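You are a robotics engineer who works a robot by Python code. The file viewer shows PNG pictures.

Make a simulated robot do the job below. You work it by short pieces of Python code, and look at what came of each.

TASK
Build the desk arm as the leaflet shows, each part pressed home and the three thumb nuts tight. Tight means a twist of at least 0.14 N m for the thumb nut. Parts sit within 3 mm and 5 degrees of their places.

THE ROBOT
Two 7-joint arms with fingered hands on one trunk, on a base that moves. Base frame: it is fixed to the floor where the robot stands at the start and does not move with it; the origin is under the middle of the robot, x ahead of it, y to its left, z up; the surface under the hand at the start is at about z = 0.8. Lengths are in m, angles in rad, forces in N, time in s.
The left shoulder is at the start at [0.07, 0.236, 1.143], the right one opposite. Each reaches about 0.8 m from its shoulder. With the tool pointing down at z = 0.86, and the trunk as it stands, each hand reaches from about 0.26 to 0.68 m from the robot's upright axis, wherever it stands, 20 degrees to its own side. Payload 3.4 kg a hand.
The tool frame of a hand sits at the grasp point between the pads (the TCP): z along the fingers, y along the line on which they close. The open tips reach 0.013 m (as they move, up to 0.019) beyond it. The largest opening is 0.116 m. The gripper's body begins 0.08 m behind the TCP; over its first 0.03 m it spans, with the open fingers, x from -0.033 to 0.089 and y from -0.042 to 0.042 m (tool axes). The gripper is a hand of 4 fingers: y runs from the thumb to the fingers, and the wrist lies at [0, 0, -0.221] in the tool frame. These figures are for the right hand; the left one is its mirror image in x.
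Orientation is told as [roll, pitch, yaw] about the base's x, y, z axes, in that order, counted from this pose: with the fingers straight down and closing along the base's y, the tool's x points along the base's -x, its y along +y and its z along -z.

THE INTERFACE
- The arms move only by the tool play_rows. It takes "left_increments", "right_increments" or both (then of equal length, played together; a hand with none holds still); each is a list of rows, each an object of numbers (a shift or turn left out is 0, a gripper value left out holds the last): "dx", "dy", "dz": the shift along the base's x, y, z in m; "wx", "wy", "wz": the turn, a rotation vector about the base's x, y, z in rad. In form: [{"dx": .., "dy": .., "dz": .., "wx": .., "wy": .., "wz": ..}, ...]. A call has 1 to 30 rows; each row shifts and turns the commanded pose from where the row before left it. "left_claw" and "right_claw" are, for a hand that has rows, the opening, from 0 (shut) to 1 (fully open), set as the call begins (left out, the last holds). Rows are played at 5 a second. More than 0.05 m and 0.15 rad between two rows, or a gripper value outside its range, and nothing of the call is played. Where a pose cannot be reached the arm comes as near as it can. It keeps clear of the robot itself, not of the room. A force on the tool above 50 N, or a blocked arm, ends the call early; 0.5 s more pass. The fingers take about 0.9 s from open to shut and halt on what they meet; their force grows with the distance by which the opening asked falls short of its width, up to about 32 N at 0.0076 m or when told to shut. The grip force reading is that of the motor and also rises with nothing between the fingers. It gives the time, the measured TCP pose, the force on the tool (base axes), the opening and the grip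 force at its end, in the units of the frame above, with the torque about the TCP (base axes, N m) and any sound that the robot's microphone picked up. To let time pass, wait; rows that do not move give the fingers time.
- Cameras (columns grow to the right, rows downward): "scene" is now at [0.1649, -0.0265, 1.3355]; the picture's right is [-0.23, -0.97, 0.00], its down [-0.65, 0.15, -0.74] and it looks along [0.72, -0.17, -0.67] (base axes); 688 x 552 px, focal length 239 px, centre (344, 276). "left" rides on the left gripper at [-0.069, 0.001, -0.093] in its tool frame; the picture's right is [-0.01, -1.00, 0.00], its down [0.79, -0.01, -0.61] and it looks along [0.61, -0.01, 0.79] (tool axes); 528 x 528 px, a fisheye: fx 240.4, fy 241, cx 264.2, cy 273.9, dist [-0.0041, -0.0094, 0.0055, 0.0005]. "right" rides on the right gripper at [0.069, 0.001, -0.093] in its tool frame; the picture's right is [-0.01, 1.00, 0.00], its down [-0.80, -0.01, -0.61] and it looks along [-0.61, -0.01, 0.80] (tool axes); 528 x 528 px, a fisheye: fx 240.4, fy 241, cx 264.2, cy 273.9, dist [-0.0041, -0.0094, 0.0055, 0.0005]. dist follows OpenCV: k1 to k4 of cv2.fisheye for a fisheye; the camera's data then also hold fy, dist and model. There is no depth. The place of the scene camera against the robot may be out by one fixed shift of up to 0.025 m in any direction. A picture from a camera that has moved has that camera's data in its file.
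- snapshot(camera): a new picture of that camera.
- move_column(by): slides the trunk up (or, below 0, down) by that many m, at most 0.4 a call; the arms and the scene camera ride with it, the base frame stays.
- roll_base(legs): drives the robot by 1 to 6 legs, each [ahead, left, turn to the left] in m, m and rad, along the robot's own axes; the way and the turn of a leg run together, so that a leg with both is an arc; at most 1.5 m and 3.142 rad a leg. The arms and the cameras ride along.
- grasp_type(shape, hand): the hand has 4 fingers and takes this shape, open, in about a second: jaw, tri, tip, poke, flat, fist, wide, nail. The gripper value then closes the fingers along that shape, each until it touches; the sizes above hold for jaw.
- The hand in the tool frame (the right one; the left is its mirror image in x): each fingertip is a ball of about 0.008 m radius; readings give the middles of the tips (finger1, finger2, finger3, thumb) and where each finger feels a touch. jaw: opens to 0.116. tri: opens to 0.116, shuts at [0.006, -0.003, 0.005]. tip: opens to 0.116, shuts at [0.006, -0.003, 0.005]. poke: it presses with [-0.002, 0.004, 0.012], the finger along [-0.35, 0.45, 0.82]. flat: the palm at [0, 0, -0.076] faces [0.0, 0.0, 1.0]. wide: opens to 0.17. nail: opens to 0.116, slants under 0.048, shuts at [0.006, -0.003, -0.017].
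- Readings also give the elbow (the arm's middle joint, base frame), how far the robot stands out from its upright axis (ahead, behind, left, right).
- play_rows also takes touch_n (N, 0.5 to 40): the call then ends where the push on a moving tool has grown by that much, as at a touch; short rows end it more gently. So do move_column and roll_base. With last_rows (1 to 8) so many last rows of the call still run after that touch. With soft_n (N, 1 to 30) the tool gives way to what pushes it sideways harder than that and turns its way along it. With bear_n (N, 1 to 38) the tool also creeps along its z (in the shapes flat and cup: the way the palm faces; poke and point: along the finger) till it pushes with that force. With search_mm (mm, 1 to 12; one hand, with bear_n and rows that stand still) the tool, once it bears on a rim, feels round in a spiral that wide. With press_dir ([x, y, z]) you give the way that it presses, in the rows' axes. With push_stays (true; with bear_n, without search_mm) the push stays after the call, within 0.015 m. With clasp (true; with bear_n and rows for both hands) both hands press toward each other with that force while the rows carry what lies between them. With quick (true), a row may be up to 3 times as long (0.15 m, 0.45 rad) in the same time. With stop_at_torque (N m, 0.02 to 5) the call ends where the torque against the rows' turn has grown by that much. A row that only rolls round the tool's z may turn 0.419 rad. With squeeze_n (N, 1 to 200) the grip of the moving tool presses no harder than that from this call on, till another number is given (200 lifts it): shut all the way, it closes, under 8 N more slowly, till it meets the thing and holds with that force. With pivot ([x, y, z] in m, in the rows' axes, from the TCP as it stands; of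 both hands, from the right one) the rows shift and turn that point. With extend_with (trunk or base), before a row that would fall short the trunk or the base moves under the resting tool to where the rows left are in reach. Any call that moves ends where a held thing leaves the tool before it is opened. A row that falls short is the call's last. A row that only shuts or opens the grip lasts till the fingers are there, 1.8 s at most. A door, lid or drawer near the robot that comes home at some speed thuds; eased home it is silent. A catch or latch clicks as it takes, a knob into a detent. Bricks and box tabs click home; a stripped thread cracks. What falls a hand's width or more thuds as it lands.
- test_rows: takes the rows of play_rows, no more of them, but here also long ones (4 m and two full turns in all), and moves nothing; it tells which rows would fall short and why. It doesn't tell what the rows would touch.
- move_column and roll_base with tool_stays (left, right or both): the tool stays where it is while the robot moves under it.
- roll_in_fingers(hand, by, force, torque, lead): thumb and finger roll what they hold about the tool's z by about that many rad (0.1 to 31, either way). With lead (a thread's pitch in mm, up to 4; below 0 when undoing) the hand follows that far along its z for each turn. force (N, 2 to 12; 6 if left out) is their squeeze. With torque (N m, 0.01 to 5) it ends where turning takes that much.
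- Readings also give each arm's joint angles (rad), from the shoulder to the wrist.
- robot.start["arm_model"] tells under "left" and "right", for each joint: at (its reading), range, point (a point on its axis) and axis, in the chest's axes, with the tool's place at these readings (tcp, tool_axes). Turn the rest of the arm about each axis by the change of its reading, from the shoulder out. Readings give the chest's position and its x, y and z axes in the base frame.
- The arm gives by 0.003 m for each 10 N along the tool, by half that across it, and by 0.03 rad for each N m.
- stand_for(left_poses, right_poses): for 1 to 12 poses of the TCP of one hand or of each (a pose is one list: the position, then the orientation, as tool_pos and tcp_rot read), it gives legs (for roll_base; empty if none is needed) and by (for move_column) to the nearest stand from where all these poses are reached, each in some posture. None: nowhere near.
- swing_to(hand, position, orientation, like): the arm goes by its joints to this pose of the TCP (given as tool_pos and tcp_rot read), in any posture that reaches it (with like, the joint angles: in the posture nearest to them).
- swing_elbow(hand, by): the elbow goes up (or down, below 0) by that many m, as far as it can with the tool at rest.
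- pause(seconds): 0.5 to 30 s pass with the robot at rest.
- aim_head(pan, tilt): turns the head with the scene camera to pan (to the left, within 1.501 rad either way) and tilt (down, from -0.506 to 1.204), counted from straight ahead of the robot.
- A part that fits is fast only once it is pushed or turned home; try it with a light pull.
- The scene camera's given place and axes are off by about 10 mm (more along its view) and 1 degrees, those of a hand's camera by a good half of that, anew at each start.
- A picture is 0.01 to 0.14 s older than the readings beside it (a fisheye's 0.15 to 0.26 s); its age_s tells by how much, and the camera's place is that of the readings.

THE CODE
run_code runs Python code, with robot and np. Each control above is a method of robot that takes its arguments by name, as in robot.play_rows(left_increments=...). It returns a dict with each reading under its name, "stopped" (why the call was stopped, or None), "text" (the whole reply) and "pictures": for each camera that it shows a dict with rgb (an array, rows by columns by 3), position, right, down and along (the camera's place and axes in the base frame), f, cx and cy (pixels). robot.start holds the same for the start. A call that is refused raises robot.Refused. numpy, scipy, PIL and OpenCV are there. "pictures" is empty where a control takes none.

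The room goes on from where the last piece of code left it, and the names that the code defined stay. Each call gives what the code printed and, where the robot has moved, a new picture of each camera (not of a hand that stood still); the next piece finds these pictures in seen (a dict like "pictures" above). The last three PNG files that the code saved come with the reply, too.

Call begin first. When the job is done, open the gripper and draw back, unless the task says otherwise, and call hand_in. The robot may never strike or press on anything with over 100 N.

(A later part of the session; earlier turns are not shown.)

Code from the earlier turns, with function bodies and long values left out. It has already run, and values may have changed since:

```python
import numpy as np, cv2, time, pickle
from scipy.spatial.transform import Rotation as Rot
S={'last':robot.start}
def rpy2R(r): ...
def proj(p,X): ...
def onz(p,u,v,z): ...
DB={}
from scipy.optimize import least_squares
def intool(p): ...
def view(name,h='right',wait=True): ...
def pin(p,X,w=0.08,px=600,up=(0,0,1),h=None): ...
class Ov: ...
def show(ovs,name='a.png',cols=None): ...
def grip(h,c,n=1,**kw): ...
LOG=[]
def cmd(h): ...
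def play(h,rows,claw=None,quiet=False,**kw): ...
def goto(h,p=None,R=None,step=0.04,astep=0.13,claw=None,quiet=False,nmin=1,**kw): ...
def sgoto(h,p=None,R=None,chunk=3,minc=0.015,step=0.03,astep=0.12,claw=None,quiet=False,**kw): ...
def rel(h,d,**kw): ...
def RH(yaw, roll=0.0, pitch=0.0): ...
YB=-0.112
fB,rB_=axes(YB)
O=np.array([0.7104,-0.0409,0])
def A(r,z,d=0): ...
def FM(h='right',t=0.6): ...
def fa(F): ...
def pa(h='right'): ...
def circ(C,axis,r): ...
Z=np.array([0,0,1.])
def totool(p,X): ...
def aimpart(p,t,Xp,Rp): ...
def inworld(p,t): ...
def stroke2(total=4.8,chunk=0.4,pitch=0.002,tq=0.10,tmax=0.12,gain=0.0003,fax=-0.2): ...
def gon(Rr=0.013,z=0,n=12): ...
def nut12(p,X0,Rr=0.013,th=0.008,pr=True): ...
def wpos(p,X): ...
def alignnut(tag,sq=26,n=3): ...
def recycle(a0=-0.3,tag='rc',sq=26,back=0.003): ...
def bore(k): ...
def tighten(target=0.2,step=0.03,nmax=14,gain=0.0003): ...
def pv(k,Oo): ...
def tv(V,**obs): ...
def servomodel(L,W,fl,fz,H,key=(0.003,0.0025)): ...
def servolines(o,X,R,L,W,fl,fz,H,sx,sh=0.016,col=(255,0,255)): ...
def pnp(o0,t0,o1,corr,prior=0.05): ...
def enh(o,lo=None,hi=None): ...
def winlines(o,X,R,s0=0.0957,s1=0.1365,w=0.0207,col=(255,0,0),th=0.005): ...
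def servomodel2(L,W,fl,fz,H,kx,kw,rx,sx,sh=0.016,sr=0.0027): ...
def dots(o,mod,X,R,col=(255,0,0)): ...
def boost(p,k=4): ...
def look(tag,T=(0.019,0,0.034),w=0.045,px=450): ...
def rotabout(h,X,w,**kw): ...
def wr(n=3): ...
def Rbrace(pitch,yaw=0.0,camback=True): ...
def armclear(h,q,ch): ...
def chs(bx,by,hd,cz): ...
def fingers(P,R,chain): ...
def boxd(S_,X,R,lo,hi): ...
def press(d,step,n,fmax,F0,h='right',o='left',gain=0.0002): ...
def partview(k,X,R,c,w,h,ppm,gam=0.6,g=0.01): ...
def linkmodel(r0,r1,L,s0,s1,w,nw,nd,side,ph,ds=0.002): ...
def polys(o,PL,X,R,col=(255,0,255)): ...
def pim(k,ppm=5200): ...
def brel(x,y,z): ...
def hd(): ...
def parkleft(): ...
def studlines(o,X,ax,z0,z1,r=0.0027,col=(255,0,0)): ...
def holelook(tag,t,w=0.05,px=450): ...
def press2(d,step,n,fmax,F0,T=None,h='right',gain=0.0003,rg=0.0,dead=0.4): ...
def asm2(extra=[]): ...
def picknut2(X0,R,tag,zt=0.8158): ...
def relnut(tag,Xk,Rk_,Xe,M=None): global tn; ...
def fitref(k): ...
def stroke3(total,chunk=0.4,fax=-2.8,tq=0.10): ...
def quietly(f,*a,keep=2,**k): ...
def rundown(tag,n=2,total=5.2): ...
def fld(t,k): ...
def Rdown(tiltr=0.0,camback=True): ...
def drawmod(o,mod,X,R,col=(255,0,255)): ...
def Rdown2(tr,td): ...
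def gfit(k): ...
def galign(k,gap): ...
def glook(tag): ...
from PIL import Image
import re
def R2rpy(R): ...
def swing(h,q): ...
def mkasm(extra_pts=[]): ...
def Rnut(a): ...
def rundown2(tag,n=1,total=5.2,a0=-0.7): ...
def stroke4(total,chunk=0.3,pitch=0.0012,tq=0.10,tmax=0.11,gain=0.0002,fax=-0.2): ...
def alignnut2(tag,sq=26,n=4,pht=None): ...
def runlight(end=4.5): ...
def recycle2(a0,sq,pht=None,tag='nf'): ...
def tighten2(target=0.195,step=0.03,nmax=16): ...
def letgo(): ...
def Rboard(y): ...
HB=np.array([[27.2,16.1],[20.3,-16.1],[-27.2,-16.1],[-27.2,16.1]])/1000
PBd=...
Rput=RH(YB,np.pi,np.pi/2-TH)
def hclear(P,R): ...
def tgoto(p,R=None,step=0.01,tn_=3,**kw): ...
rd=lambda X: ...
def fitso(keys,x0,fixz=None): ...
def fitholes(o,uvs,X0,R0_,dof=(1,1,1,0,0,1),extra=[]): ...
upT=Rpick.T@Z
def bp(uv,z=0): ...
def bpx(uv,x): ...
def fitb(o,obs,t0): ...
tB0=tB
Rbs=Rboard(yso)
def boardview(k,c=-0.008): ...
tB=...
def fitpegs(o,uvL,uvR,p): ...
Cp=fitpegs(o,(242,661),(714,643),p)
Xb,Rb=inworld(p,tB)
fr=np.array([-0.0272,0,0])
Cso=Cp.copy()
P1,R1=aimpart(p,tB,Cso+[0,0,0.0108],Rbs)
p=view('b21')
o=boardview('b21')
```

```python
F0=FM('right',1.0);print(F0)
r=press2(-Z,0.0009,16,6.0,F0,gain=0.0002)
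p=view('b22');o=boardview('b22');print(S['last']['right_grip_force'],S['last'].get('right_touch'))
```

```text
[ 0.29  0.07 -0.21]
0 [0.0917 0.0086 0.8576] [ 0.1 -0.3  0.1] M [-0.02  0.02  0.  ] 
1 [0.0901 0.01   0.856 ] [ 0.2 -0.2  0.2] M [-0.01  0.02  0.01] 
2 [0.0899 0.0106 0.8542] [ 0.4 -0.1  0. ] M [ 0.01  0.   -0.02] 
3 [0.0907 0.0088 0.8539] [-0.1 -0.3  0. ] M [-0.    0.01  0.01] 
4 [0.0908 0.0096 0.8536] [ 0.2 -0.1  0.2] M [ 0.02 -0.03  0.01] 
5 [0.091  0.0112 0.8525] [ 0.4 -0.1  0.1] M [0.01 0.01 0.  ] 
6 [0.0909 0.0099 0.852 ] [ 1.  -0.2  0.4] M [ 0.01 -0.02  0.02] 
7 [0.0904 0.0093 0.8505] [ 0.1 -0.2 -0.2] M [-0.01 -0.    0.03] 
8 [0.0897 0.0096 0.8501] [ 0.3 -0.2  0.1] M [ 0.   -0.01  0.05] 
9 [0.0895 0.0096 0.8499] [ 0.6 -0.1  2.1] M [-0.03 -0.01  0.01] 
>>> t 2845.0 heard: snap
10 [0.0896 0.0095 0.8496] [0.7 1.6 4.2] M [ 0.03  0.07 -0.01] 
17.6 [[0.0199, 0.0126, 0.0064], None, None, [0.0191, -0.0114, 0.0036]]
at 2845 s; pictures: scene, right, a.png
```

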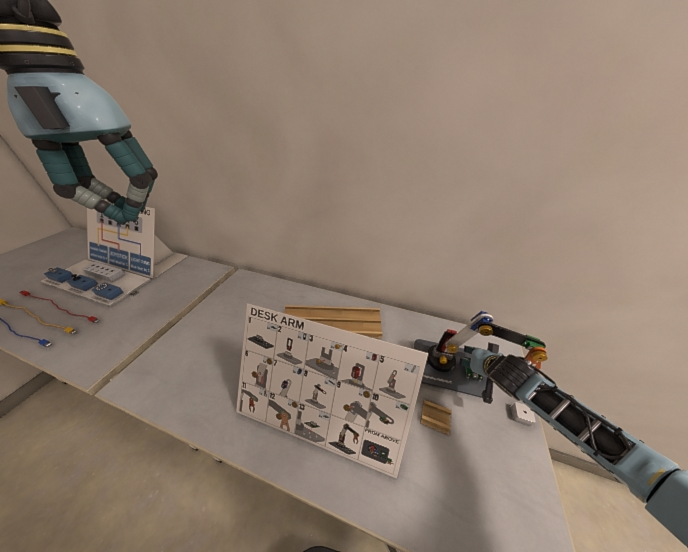

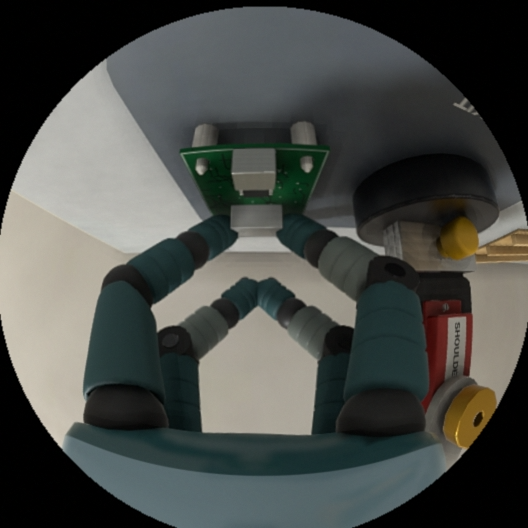

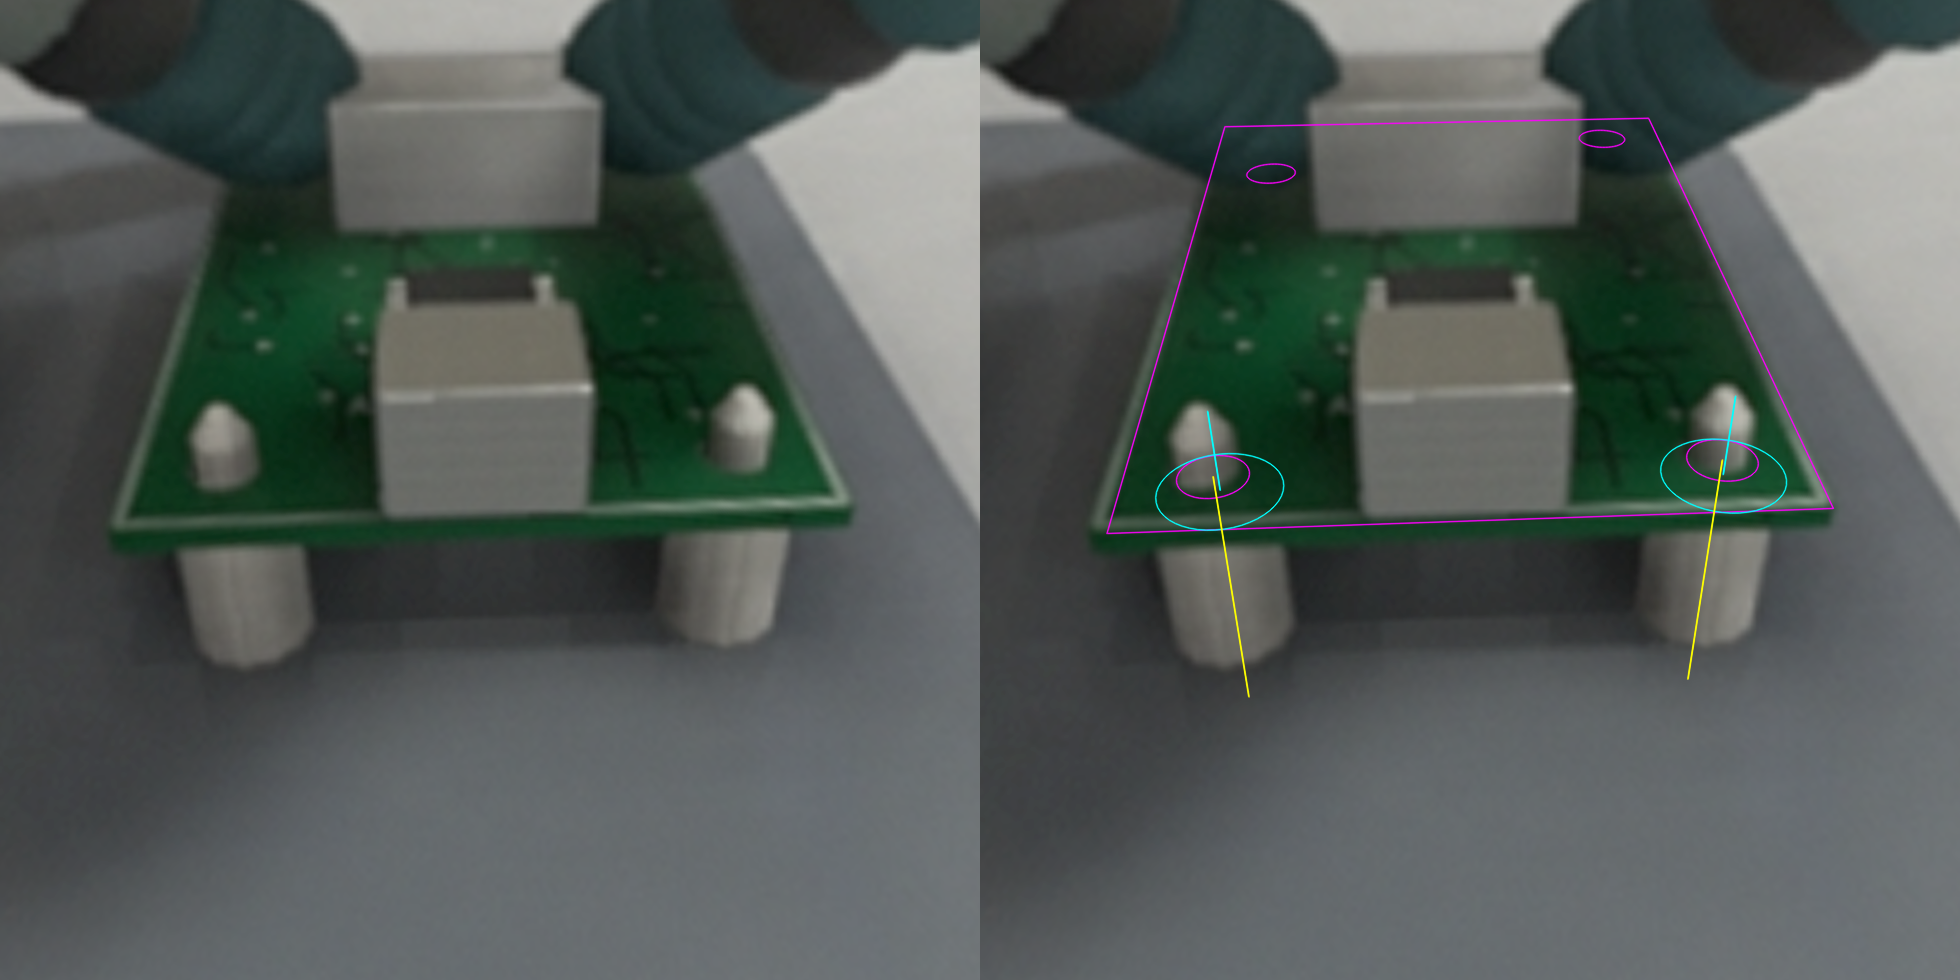

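```python
r=press2(Z,0.0007,8,1.8,F0,gain=0.0002)
r=rel('right',[0,0,-0.0005],quiet=True)
r=grip('right',0.27,n=4,quiet=True);print(r['right_mean force'])
tgoto(cmd('right')[0]+[0,0,0.008],step=0.003)
tgoto(cmd('right')[0]+[0,0,0.008]-0.015*fB,step=0.004)
tgoto(cmd('right')[0]+[0,0,0.004]-0.035*fB-0.003*rB_,step=0.008)
p=view('b23')
tgoto(cmd('right')[0]+[0,0,0.01]-0.04*fB,step=0.01)
p=view('b24')
show([pin(DB['b23'],Cso,0.09,900),pin(DB['b24'],Cso,0.09,900)])
```

```text
0 [0.0896 0.0096 0.8496] [0.8 0.3 2.6] M [-0.    0.04  0.  ] 
1 [0.0895 0.0096 0.8502] [ 0.8 -0.1  1.2] M [ 0.02 -0.04  0.08] 
2 [0.0896 0.0098 0.8501] [ 0.1 -0.8 -0.6] M [-0.02 -0.05  0.01] 
3 [0.0898 0.0097 0.8504] [-0.2  0.6 -2.7] M [ 0.03 -0.02  0.01] 
[-0.2, 0.11, -0.6]
[0.0906 0.0096 0.858 ] [-0.2  0.1 -0.2]  {'aF': 0.028, 'aH': 0.012}
[ 0.0918 -0.0057  0.8662] [ 0.3 -0.5  0.9]  {'aF': 0.04, 'aH': 0.013}
[ 0.0879 -0.0405  0.871 ] [0.3 0.5 0. ]  {'aH': 0.034}
[ 0.0879 -0.0804  0.8799] [-0.5  0.  -1.4]  {}
at 2861 s; pictures: scene, right, a.png
```

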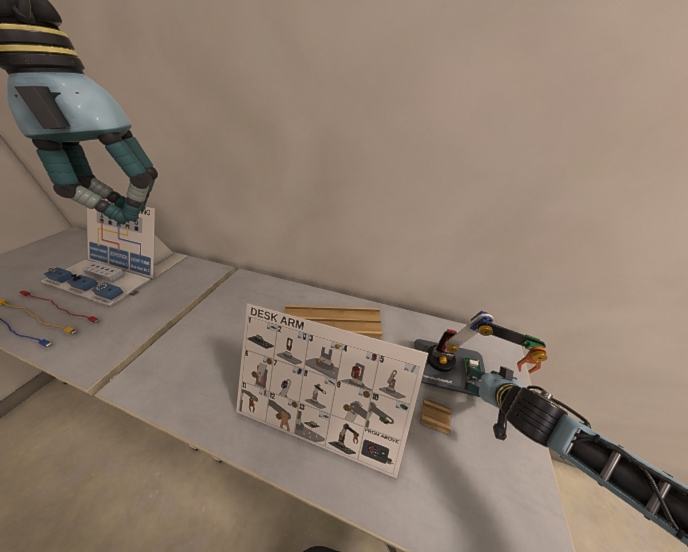

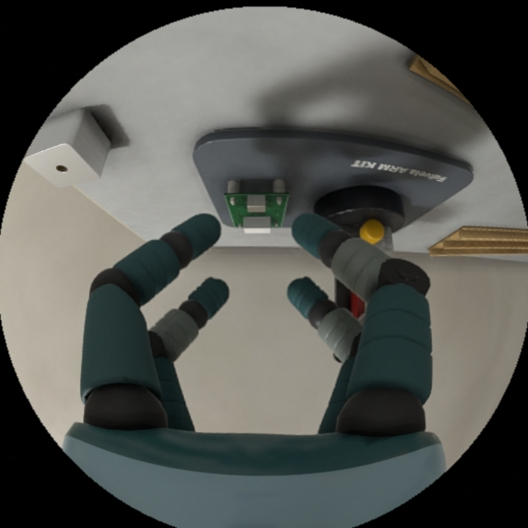

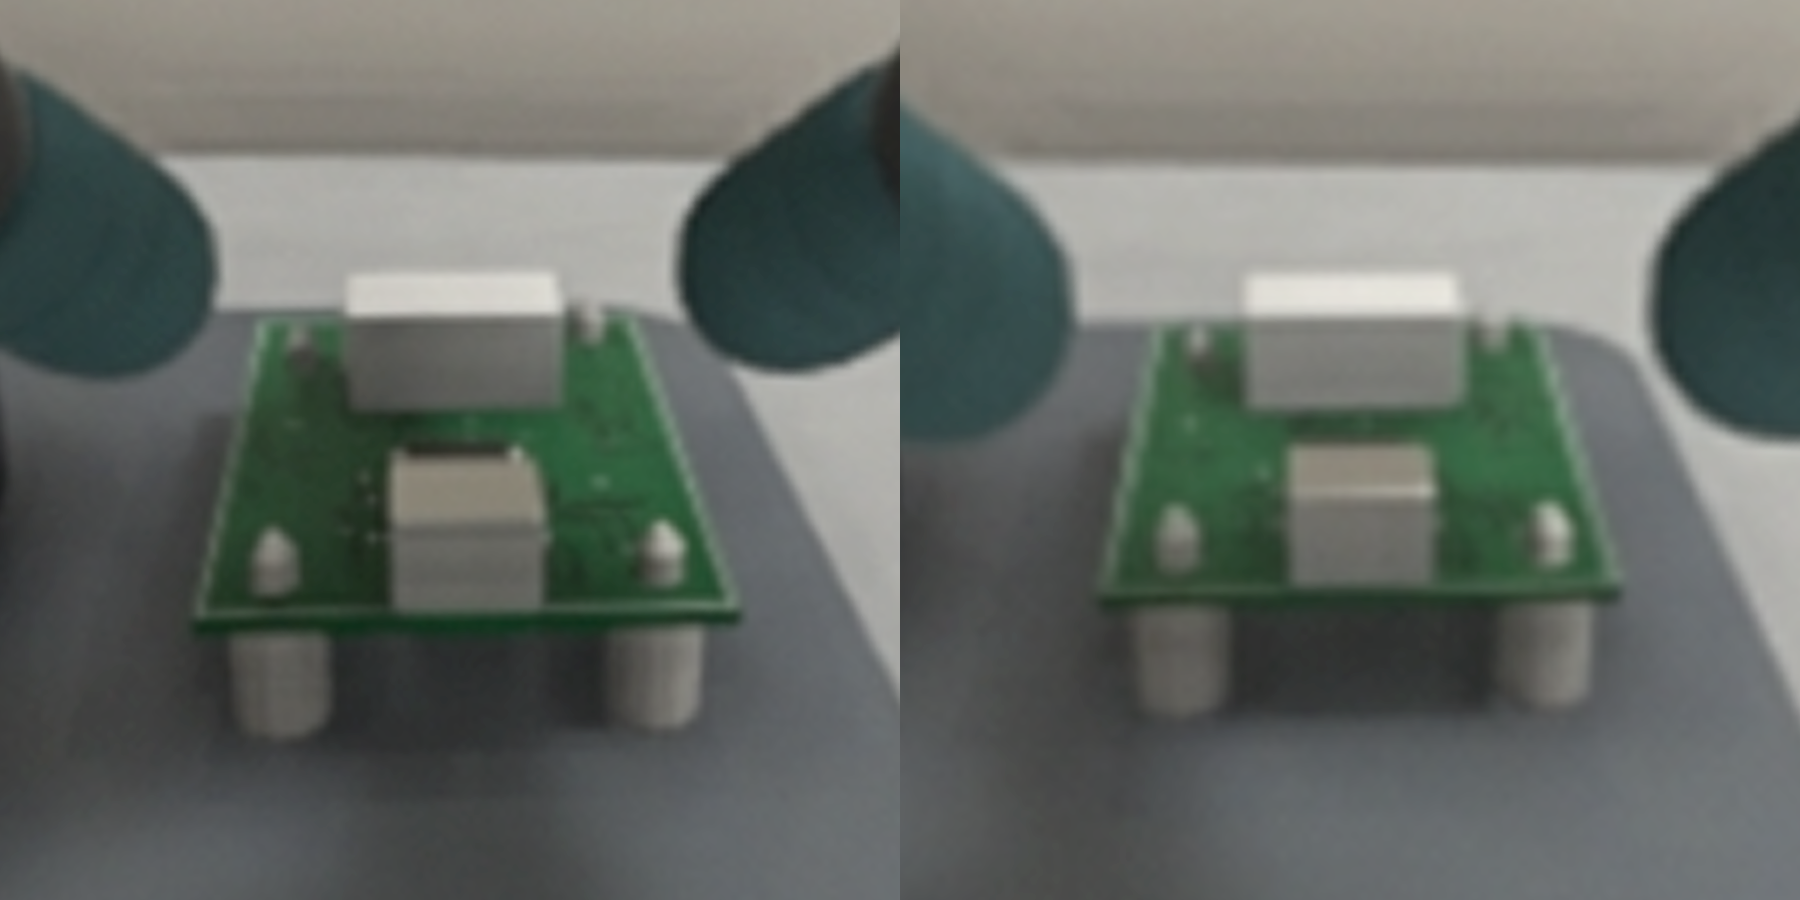

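```python
Xp=A(0,0.842,-0.015)
show([pin(DB[k],Xp,0.07,640) for k in ['b22','b20','s4']],'a.png')
ims=[pim(k) for k in (2,3,4,5)]
Image.fromarray(np.hstack(ims)).save('p.png')
ims=[pim(k,8000) for k in (14,15)]
Image.fromarray(np.hstack(ims)).save('q.png')
```

```text
at 2861 s; pictures: a.png, p.png, q.png
```

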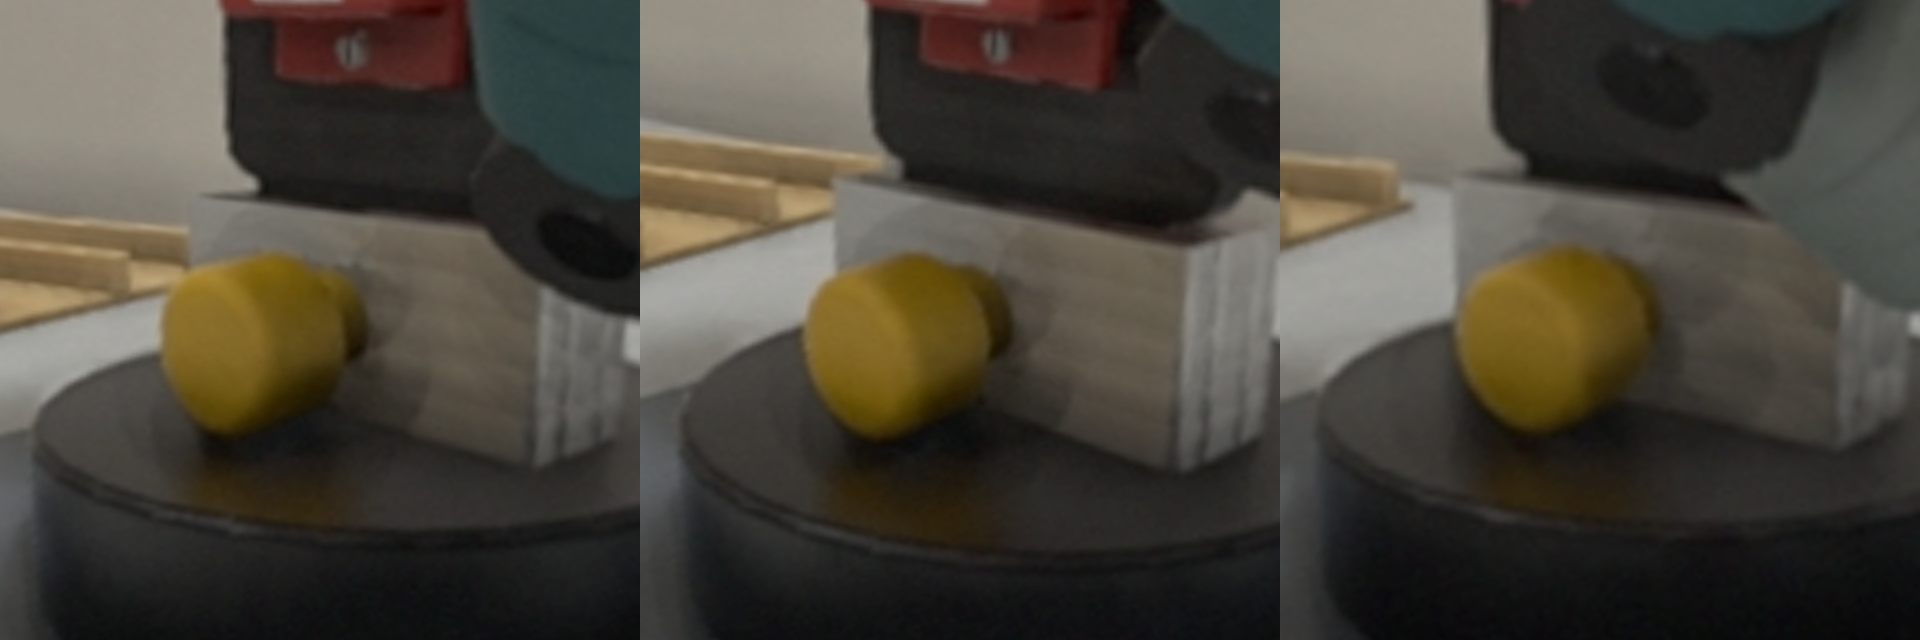

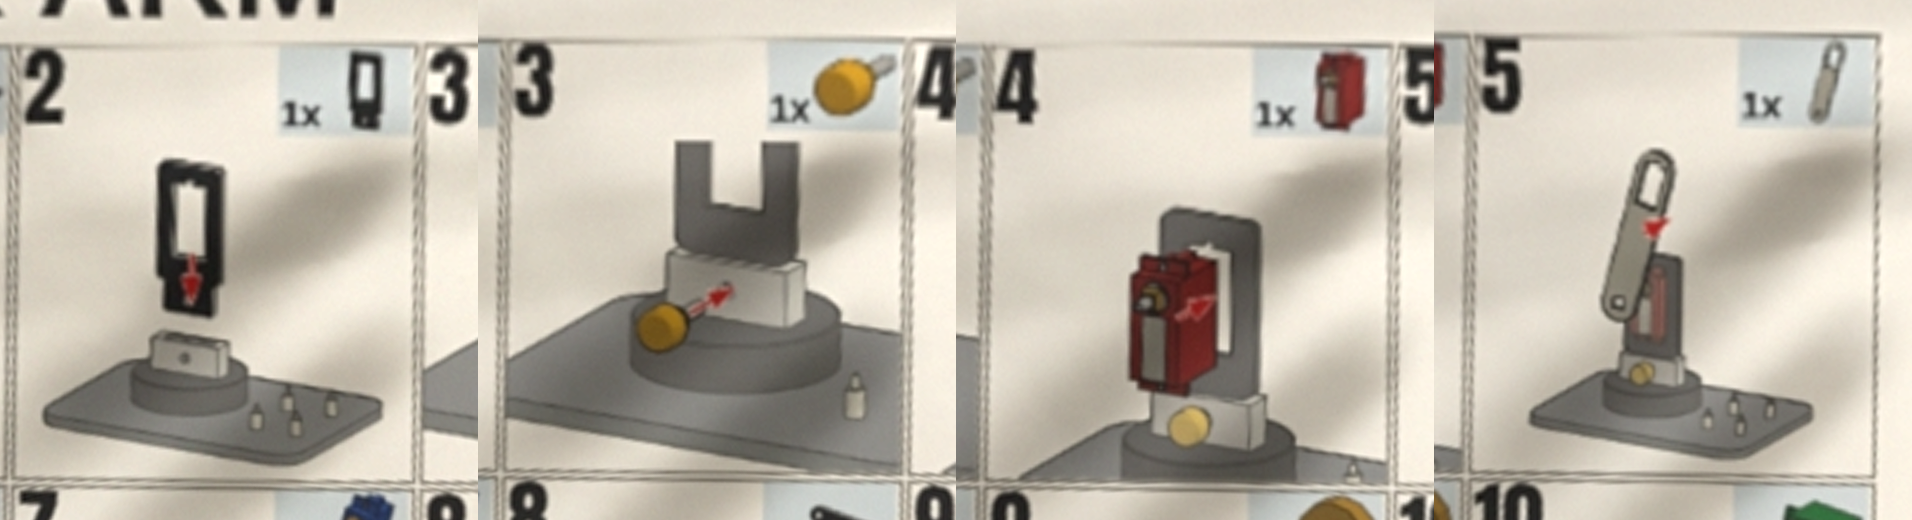

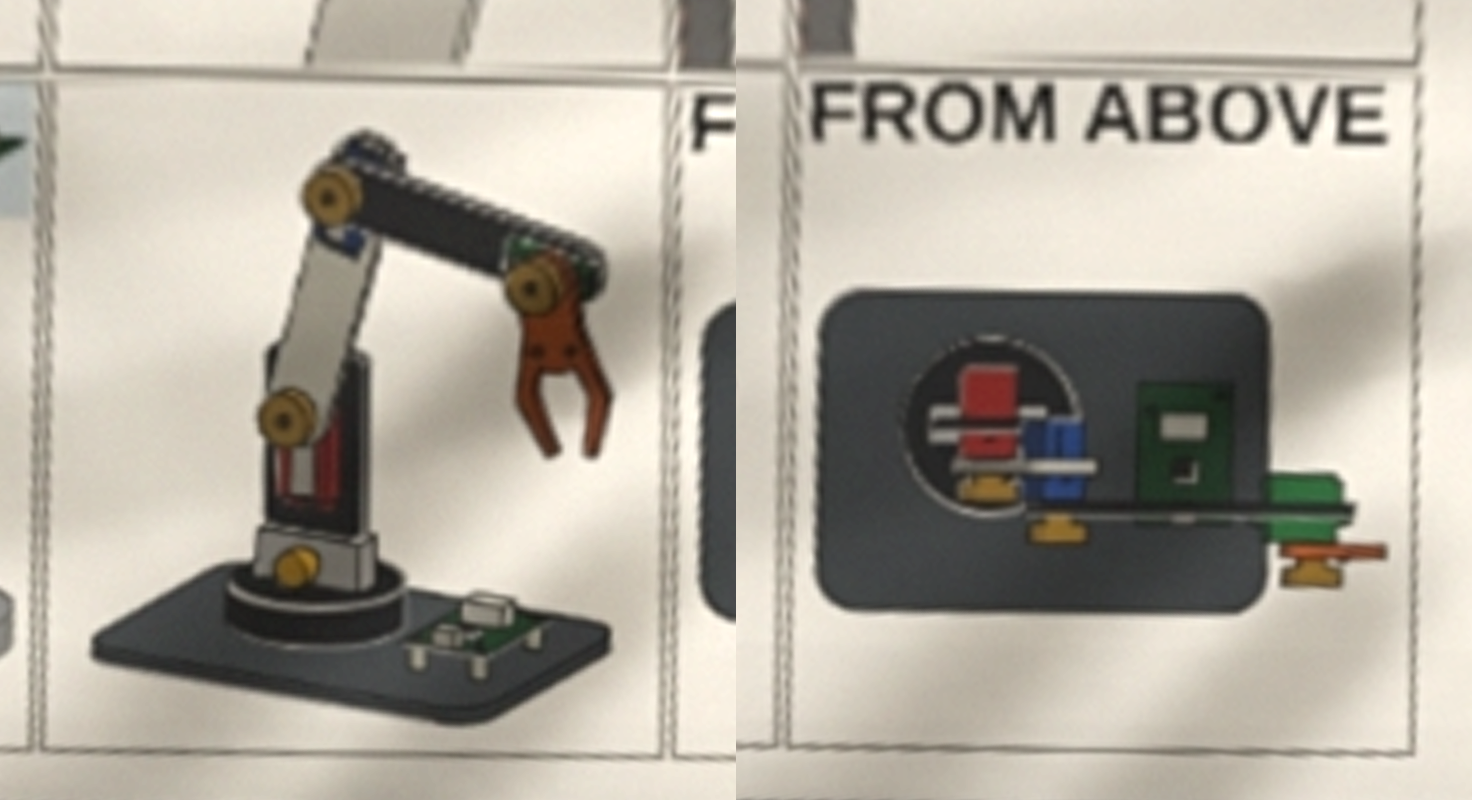

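```python
def g(t_,k):
    m=re.search(r'(?m)^'+re.escape(k)+r': (.*)',t_);return m.group(1) if m else None
lastt=-9
for t_ in LOG:
    tt=float(g(t_,'time'));F=np.array(eval(g(t_,'right_wrist_force')));h_=[l for l in t_.split('\n') if l.startswith('heard')]
    if (np.linalg.norm(F)>9 and tt<900) or h_:
        print(tt,F,g(t_,'right_tool_pos'),g(t_,'right_tcp_rot'),g(t_,'right_gripper_width'),h_)
```

```text
234.1 [ 1.   0.9 18. ] [0.707, -0.04, 0.9007] [2.277, 1.543, -0.978] 0.0463 []
234.7 [ 0.7  1.6 17.2] [0.707, -0.0399, 0.9008] [2.302, 1.547, -0.95] 0.0461 []
235.5 [ 1.1  0.5 15.6] [0.7069, -0.0399, 0.9009] [2.306, 1.544, -0.951] 0.0461 []
236.1 [ 0.5  0.5 15.6] [0.7069, -0.0399, 0.9009] [2.318, 1.546, -0.938] 0.0461 []
310.0 [-8.6  0.7  3.1] [0.692, -0.0376, 0.8606] [-0.004, 1.318, 3.024] 0.0053 []
310.7 [-11.7   0.5   3. ] [0.6922, -0.0376, 0.8606] [-0.002, 1.318, 3.026] 0.0054 []
311.4 [-12.5   0.7   3.2] [0.6925, -0.0375, 0.8606] [-0.001, 1.316, 3.028] 0.0054 []
312.1 [-12.1   0.9   2.5] [0.6925, -0.0375, 0.8606] [-0.001, 1.316, 3.028] 0.0054 []
312.8 [-15.   -0.3   3.2] [0.692, -0.0387, 0.8609] [-0.001, 1.316, 3.028] 0.0056 []
313.3 [-15.    0.4   3.2] [0.692, -0.0387, 0.8609] [-0.001, 1.316, 3.028] 0.0056 []
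314.0 [-15.    1.    2.6] [0.6919, -0.0387, 0.8609] [-0.001, 1.316, 3.028] 0.0056 []
314.8 [-9.9 -0.5  1.8] [0.6916, -0.0387, 0.8609] [-0.001, 1.317, 3.028] 0.0056 []
323.3 [-9.4  1.  -1.3] [0.6931, -0.0368, 0.862] [-0.004, 1.319, 3.026] 0.0052 []
324.0 [-11.2  -0.4  -0.4] [0.6933, -0.0368, 0.862] [-0.004, 1.317, 3.028] 0.0052 []
324.9 [-11.6   0.9  -0.7] [0.6944, -0.0375, 0.8603] [0.0, 1.313, 3.03] 0.0052 []
325.6 [-11.4   1.1  -0.7] [0.6946, -0.0382, 0.8615] [-0.001, 1.316, 3.027] 0.0052 []
326.3 [-14.1  -0.2   1.1] [0.6947, -0.0381, 0.8613] [-0.001, 1.316, 3.027] 0.0053 []
327.1 [-10.2   1.9  -0.4] [0.6985, -0.0383, 0.8617] [-0.003, 1.316, 3.025] 0.0052 []
327.8 [-12.9   2.2  -0.1] [0.6987, -0.0384, 0.8617] [-0.005, 1.314, 3.023] 0.0053 []
328.5 [-13.4   2.    1.6] [0.6995, -0.0386, 0.8617] [-0.006, 1.315, 3.022] 0.0053 []
329.3 [-14.1   2.    1.9] [0.7025, -0.0373, 0.8616] [-0.006, 1.315, 3.02] 0.0053 []
330.0 [-13.6   2.4   0.4] [0.7035, -0.0379, 0.8615] [-0.006, 1.315, 3.02] 0.0053 []
330.5 [-11.8   2.5  -0.3] [0.7034, -0.0382, 0.8611] [-0.009, 1.316, 3.019] 0.0053 []
370.3 [-9.1  0.3  1. ] [0.5975, -0.1274, 0.8161] [-0.001, 0.009, -0.077] 0.0 []
371.8 [-12.1  -1.4   1.7] [0.601, -0.1299, 0.8172] [-0.001, 0.009, -0.079] 0.0 []
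373.0 [-14.   -2.2   4.9] [0.604, -0.1297, 0.8185] [-0.001, 0.007, -0.079] 0.0 []
374.1 [-17.1  -0.7   7.4] [0.6086, -0.1313, 0.8207] [-0.003, 0.006, -0.081] 0.0 []
375.6 [-12.2  -1.8   7.6] [0.6136, -0.1305, 0.8205] [-0.004, 0.003, -0.076] 0.0 []
441.2 [-9.1 -0.4  0.6] [0.7162, -0.0384, 0.8994] [-1.131, 1.549, 1.948] 0.0225 []
474.1 [-8.6  0.1  0.2] [0.702, -0.0378, 0.8827] [-0.002, 1.472, 3.077] 0.0 ['heard: snap']
475.0 [-9.9 -1.6  0.5] [0.7021, -0.0375, 0.8826] [-0.013, 1.473, 3.065] 0.0 []
475.5 [-10.4  -0.5   1.9] [0.7022, -0.0374, 0.8826] [-0.013, 1.473, 3.065] 0.0 []
502.2 [-0.6 -0.6 12. ] [0.7357, -0.0396, 0.9687] [0.001, 1.324, 3.076] 0.0 []
503.1 [ 0.5  0.3 17.5] [0.7354, -0.0394, 0.9684] [0.006, 1.326, 3.078] 0.0 []
504.2 [-0.3  0.2 20.2] [0.7356, -0.0397, 0.9683] [0.001, 1.329, 3.078] 0.0 []
505.1 [ 0.2 -0.9 23.9] [0.7354, -0.0392, 0.9682] [0.007, 1.331, 3.079] 0.0 []
506.0 [ 0.1 -1.1 27.7] [0.7341, -0.04, 0.9676] [0.005, 1.335, 3.076] 0.0 []
506.5 [-0.4 -0.4 27.9] [0.734, -0.0399, 0.9676] [0.006, 1.333, 3.077] 0.0 []
518.6 [-9.2  0.8  0.1] [0.694, -0.0384, 0.8614] [0.005, 1.384, 3.079] 0.0 []
519.5 [-11.    1.1   1.5] [0.6941, -0.0384, 0.8613] [0.005, 1.384, 3.079] 0.0 []
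520.4 [-13.1   1.1   1.1] [0.6942, -0.0384, 0.8614] [0.006, 1.383, 3.079] 0.0 []
520.9 [-12.8   0.8   1.3] [0.6942, -0.0384, 0.8614] [0.006, 1.383, 3.079] 0.0 []
609.9 [-4.1  1.4  0.1] [0.7156, -0.0572, 0.9867] [-1.388, 1.293, 1.681] 0.0291 ['heard: snap']
635.4 [  0.1   1.7 -10.3] [0.7251, -0.0392, 0.9026] [-0.19, 1.567, 2.883] 0.0459 []
636.1 [  3.1   1.2 -10.3] [0.724, -0.0393, 0.9027] [-1.102, 1.568, 1.969] 0.0459 []
636.9 [  5.    1.3 -12.4] [0.7205, -0.0379, 0.9031] [-1.558, 1.567, 1.516] 0.0459 []
637.5 [  6.2  -0.3 -10.4] [0.7197, -0.0386, 0.9031] [-2.225, 1.571, 0.855] 0.0459 []
638.2 [  6.8   0.5 -10.1] [0.7161, -0.0387, 0.9035] [-2.249, 1.568, 0.829] 0.0459 []
639.0 [  5.8  -0.6 -10. ] [0.7135, -0.0396, 0.9045] [-2.799, 1.569, 0.28] 0.0459 []
639.7 [  4.8  -0.1 -11.6] [0.7092, -0.0388, 0.9036] [-2.73, 1.568, 0.349] 0.0459 []
640.2 [  5.3   0.9 -11.5] [0.7092, -0.0388, 0.9036] [-2.654, 1.57, 0.426] 0.0459 []
641.0 [  6.8   0.1 -11.5] [0.7041, -0.0386, 0.9021] [-2.75, 1.569, 0.332] 0.0459 []
641.8 [  4.9   0.  -12.7] [0.6952, -0.0381, 0.9026] [-2.506, 1.569, 0.574] 0.0459 []
642.6 [  5.8  -0.3 -12.3] [0.69, -0.0382, 0.9017] [-1.888, 1.571, 1.193] 0.0459 []
643.4 [  4.5  -0.3 -12. ] [0.6824, -0.0376, 0.9017] [-2.184, 1.57, 0.897] 0.0459 []
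644.3 [  4.7   0.3 -10.8] [0.6777, -0.0367, 0.903] [0.212, 1.571, -2.992] 0.0459 []
645.1 [  5.5   0.4 -12.4] [0.6709, -0.0359, 0.9039] [-1.472, 1.57, 1.609] 0.0459 []
1226.6 [-8.9  0.5  1.2] [0.6294, -0.0581, 1.0034] [-1.596, 1.307, 1.509] 0.0 ['heard: snap']
1372.5 [-3.6  0.5  0.4] [0.6426, -0.1331, 1.0281] [-1.545, -0.18, 1.52] 0.0275 ['heard: snap']
1844.6 [-8.7  1.2  2.8] [0.6017, -0.1621, 1.0149] [-1.619, -0.219, 1.576] 0.0 ['heard: snap']
2140.6 [-6.5  0.   0.8] [0.6106, -0.2002, 0.9494] [1.995, 1.428, -1.174] 0.0312 ['heard: snap']
2845.0 [ 1.8 -1.8  4.2] [0.6855, -0.1275, 0.8496] [0.002, -0.766, -0.045] 0.0124 ['heard: snap']
at 2861 s; pictures: none, as the robot has not moved
```

```python
print('stand corner',onz(DB['b3'],428,243,0.803),'rack end',onz(DB['so2'],70,95,0.81),onz(DB['so2'],87,145,0.81))
p=view('sc1','scene')
o=Ov(DB['so2'],np.array([0.66,0.03,0.805]),[0,-1,0],[-1,0,0],0.56,0.42,1700,0.6).grid(0.02)
Otg=np.array([0.704,-0.011,0])
for O_,c in ((O,(0,255,0)),(Otg,(255,0,255))):
    o.line([O_+r_*rB_+d_*fB+[0,0,0.809] for r_,d_ in [(-0.08,-0.087),(0.13,-0.087),(0.13,0.063),(-0.08,0.063)]],c)
o2=Ov(DB['b24'],A(0.11,0.809,-0.07),rB_,-fB,0.1,0.1,7000,0.6).grid(0.01)
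show([o,o2])
```

```text
stand corner [0.5474 0.0618 0.803 ] rack end [0.8281 0.1595 0.81  ] [0.7273 0.1439 0.81  ]
at 2861 s; pictures: scene, a.png
```

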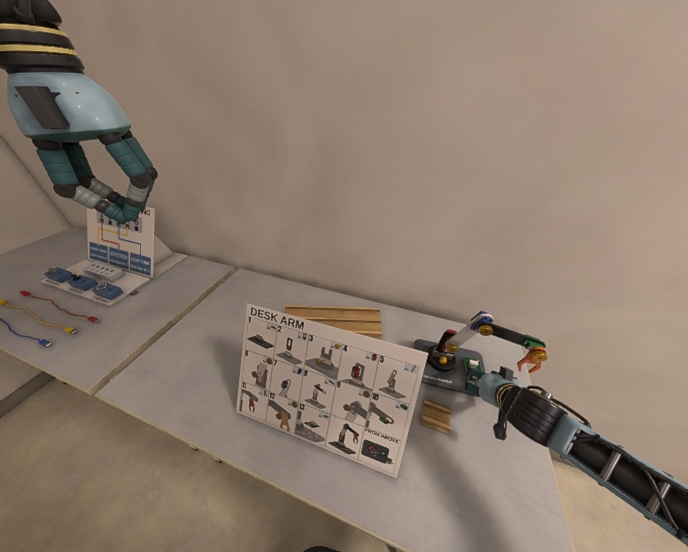

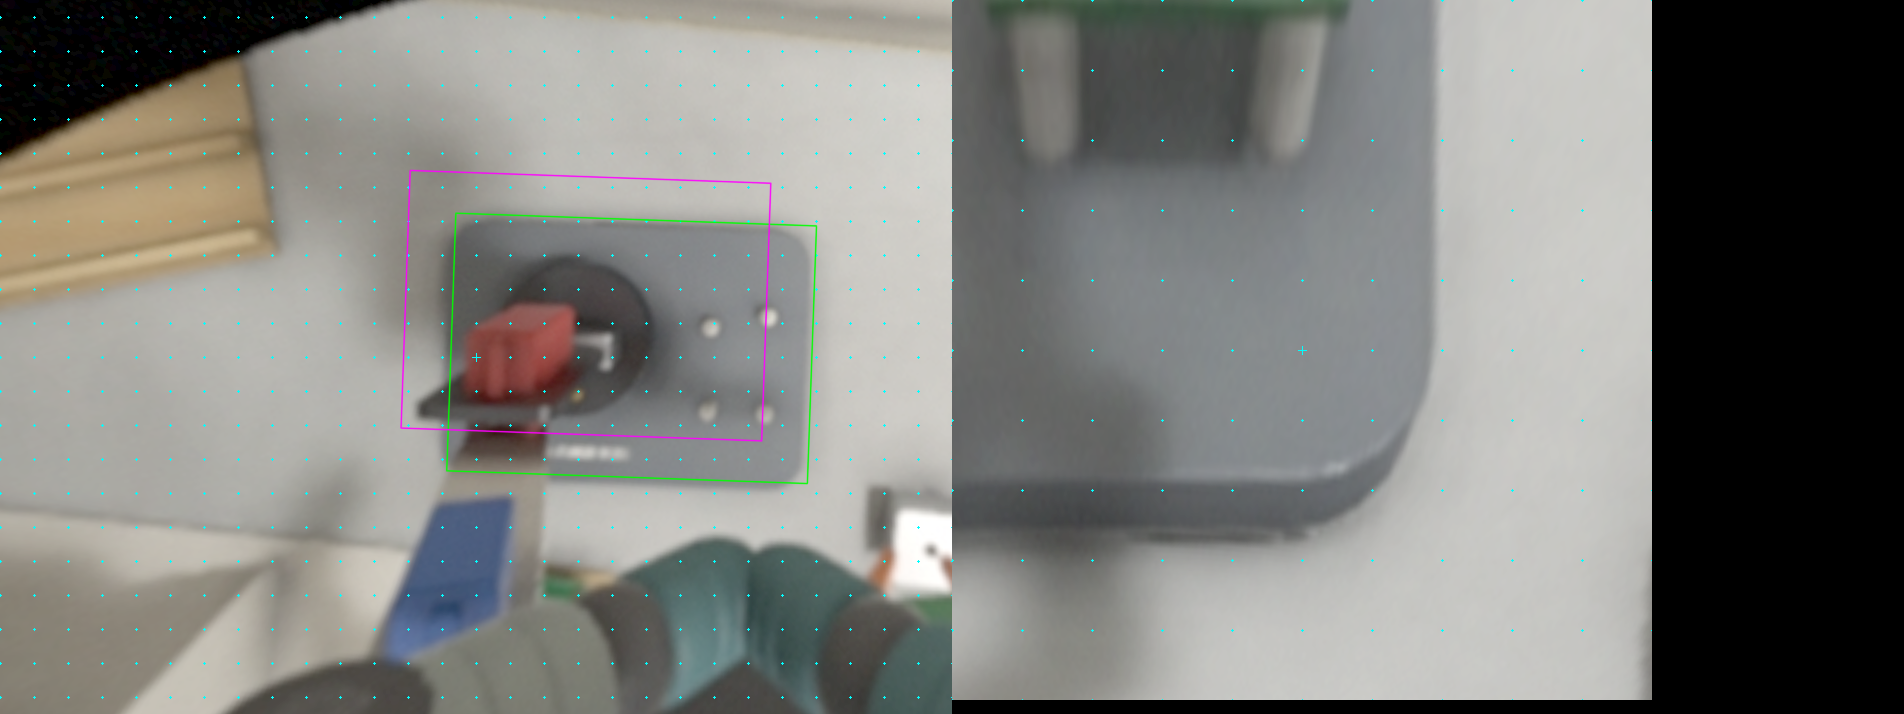

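```python
Rpush=RH(YB+0.26,np.pi,np.pi/4);Tb=np.array([0.019,0,0.005])
M0=A(0.0957+0.005,0.8105,-0.0865-0.007)
Ppush=M0-Rpush@Tb
print(hclear(Ppush,Rpush))
tgoto(Ppush+[0,0,0.03]-0.02*fB,Rpush,step=0.01,claw=0.6,squeeze_n=200)
tgoto(Ppush+[0,0,0.012],step=0.006)
p=view('pu1');print(S['last']['right_fingertips'])
o=Ov(p,A(0.095,0.809,-0.075),rB_,-fB,0.14,0.09,7000,0.6).grid(0.01)
for tp in np.array(S['last']['right_fingertips'])[[0,3]]:
    c=p['fp']+p['fR']@tp;c[2]=0.809;o.line(circ(c,[0,0,1],0.008))
show([o])
```

```text
('neck,wrist,palm,cam,box leaf', array([0.18 , 0.174, 0.19 , 0.22 , 0.218]), 'asm', array([0.057, 0.099, 0.052, 0.132, 0.059]), 'cam z', np.float64(0.845))
[ 0.0985 -0.1047  0.8579] [-0.8  0.3 -0.1]  {}
[ 0.099  -0.0842  0.8415] [ 0.8 -0.6  0.2]  {}
[[0.0193, 0.0425, 0.0048], [-0.0196, 0.042, 0.0038], [-0.0187, -0.043, 0.0052], [0.0182, -0.0427, 0.0046]]
at 2865 s; pictures: scene, right, a.png
```

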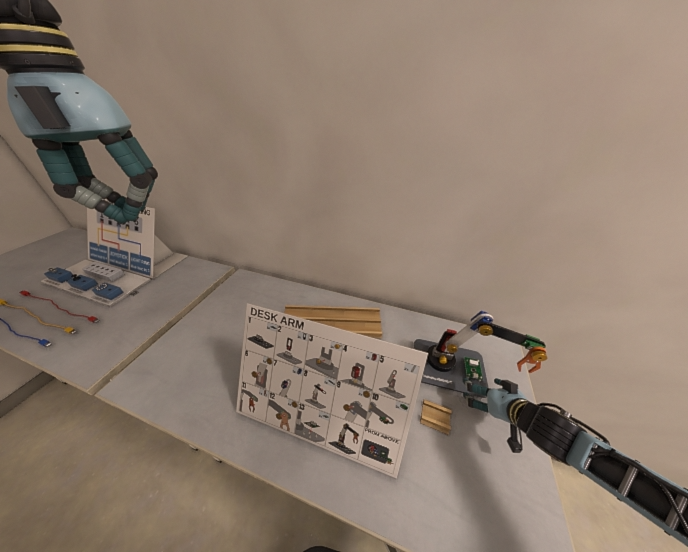

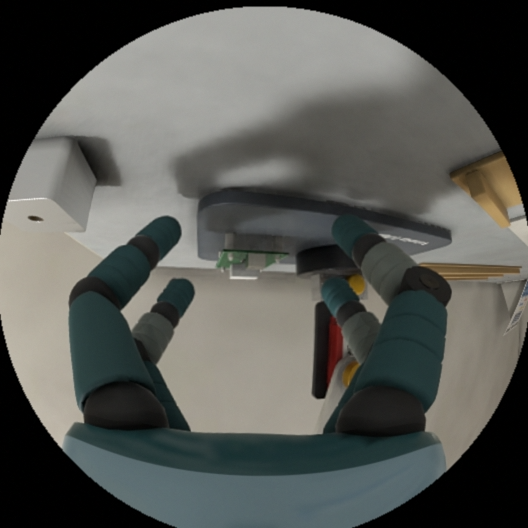

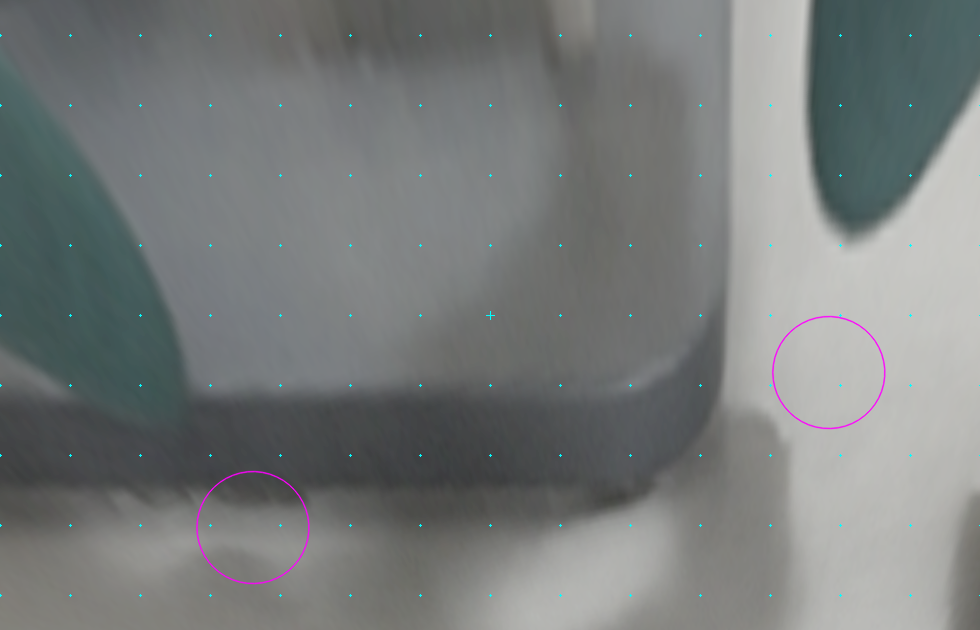

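```python
r=goto('right',cmd('right')[0]+[0,0,-0.015],step=0.0015,touch_n=1.5,quiet=True);print(pa(),r['stopped'],r.get('right_touch'))
r=play('right',[{}]*3,quiet=True);print(pa(),r['right_mean force'])
while r['right_mean force'][2]>0.8:
    r=play('right',[{'dz':0.0004}]+[{}]*3,quiet=True);print(pa(),r['right_mean force'])
def mv(d):
    r=play('right',[dict(zip(['dx','dy','dz'],map(float,d/2)))]*2+[{}]*2,quiet=True);F=np.array(r['right_mean force'])
    print(pa(),fa(F),[None if t is None else np.round(np.array(t)*1000).tolist() for t in r.get('right_touch') or []],r['stopped'] or '');return F,r
for i in range(3): F,r=mv(0.003*fB-0.002*rB_)
dp=(Otg-O)/np.linalg.norm(Otg-O);print(dp,np.linalg.norm(Otg-O))
for i in range(6):
    F,r=mv(0.003*dp)
    if np.linalg.norm(F)>24 or r['stopped'] or F[2]>9: break
```

```text
[ 0.0983 -0.0849  0.8266] stopped in row 10 (right hand): the force on the tool changed by as much as was asked; the commanded pose now lies on the row's line, as far along as the tool got None
[ 0.0983 -0.085   0.8264] [-0.47, 0.07, -0.15]
[ 0.0972 -0.0811  0.8256] [ 0.1 -0.6  2.4] [[24.0, 47.0, 13.0], None, None, None] 
[ 0.0944 -0.0782  0.8264] [0.6 0.  0.9] [[23.0, 47.0, 13.0], None, None, None] 
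[ 0.0932 -0.0756  0.8255] [ 0.3 -0.5  0.7] [[18.0, 47.0, 12.0], None, None, [24.0, -47.0, 11.0]] 
[0.6829 0.7305 0.    ] 0.03638876275778375
[ 0.0917 -0.0754  0.8248] [ 1.7 -3.7  1.6] [[16.0, 47.0, 13.0], None, None, [16.0, -35.0, 6.0]] 
[ 0.0912 -0.0752  0.8252] [ 4.1 -9.5  1.8] [[15.0, 46.0, 14.0], None, None, [21.0, -42.0, 10.0]] 
[ 0.0904 -0.0759  0.8256] [  6.6 -11.3   2.2] [[15.0, 47.0, 13.0], None, None, [16.0, -38.0, 5.0]] 
[ 0.0875 -0.0732  0.8256] [  9.2 -13.2   2.4] [[15.0, 48.0, 12.0], None, None, [17.0, -39.0, 7.0]] 
[ 0.0866 -0.0705  0.8255] [  8.6 -11.1   1.4] [[15.0, 49.0, 12.0], None, None, [17.0, -38.0, 6.0]] 
[ 0.0838 -0.0695  0.8259] [  8.6 -11.1   1.4] [[16.0, 49.0, 12.0], None, None, [17.0, -39.0, 6.0]]
at 2879 s; pictures: scene, right
```

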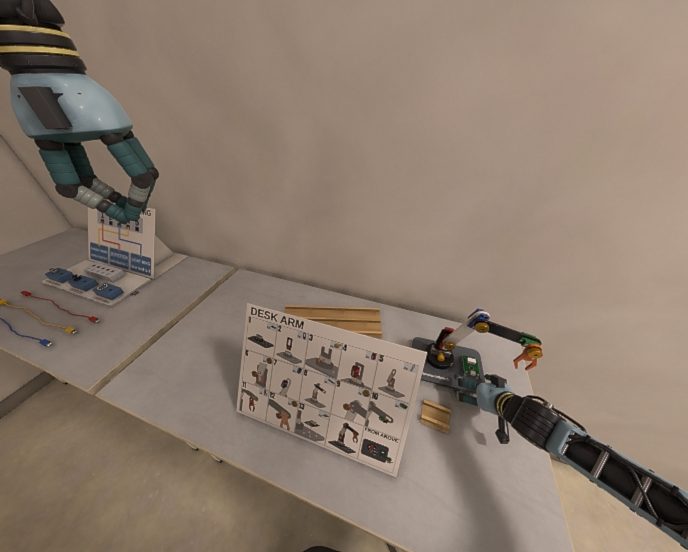

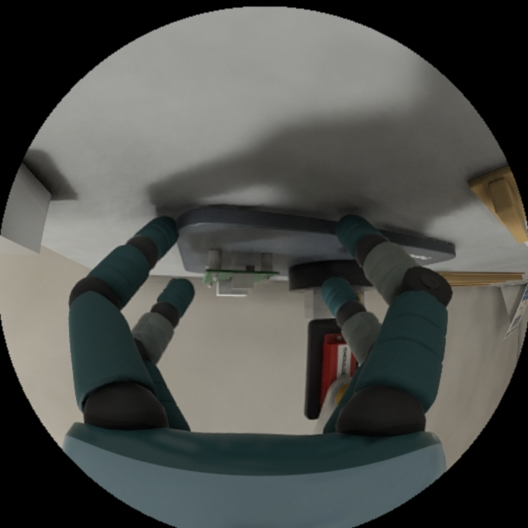

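```python
for i in range(9):
    F,r=mv(0.003*dp)
    if np.linalg.norm(F)>24 or r['stopped'] or F[2]>9: break
r=rel('right',-0.014*dp+[0,0,0.001],step=0.003,quiet=True);print(fa(np.array(r['right_wrist_force'])))
tgoto(cmd('right')[0]+[0,0,0.03]-0.015*dp,step=0.01)
sgoto('right',np.array([0.55,-0.12,0.90]),Rput,quiet=True);view('pu2')
sgoto('right',np.array([0.53,-0.08,0.92]),rpy2R([0,-0.35,0]));view('pu3')
show([Ov(DB[k],Otg+[0,-0.025,0.809],[0,-1,0],[-1,0,0],0.28,0.24,3500,0.6).grid(0.01) for k in ['pu2','pu3']])
```

```text
[ 0.0819 -0.0658  0.8252] [  8.3 -12.7   1.8] [[14.0, 48.0, 13.0], None, None, [17.0, -39.0, 6.0]] 
[ 0.0806 -0.0653  0.8255] [ 10.7 -13.    1.8] [[16.0, 48.0, 13.0], None, None, [17.0, -40.0, 6.0]] 
[ 0.0775 -0.0618  0.8251] [ 10.4 -11.    1.9] [[14.0, 46.0, 13.0], None, None, [17.0, -38.0, 6.0]] 
[ 0.0757 -0.0614  0.8255] [ 11.4 -11.3   4.1] [[16.0, 46.0, 13.0], None, None, [17.0, -37.0, 6.0]] 
[ 0.0733 -0.0583  0.8246] [ 10.8 -10.9   2.3] [[16.0, 46.0, 14.0], None, None, [17.0, -37.0, 7.0]] 
[ 0.0709 -0.0572  0.8256] [ 10.4 -11.2   2.5] [[16.0, 46.0, 13.0], None, None, [17.0, -36.0, 6.0]] 
[ 0.0682 -0.0547  0.8254] [  9.8 -10.6   2.2] [[17.0, 46.0, 13.0], None, None, [18.0, -37.0, 6.0]] 
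[ 0.0679 -0.053   0.8238] [ 10.7 -10.8   1.8] [[15.0, 46.0, 12.0], None, None, [17.0, -38.0, 6.0]] 
[ 0.0645 -0.0504  0.8257] [ 11.1 -11.    3.5] [[17.0, 47.0, 13.0], None, None, [18.0, -37.0, 6.0]] 
[ 0.5 -1.5  1. ]
[ 0.081  -0.0655  0.857 ] [0.1 0.2 0. ]  {'aH': 0.045}
t=2895.6 right p=[0.5285, -0.0779, 0.92] rpy=[0.007, -0.351, -0.005] F=[-0.7, 0.5, 0.5] M=[0.02, -0.05, 0.03] w=0.069 g=0.1 stop=None right zturn: [4.538, -2.618] {'up': 0.376, 'fore': 0.105, 'hand': 0.087, 'cam': 0.115, 'wz': 0.272, 'aF': 0.138, 'aH': 0.083, 'aC': 0.166}
at 2896 s; pictures: scene, right, a.png
```

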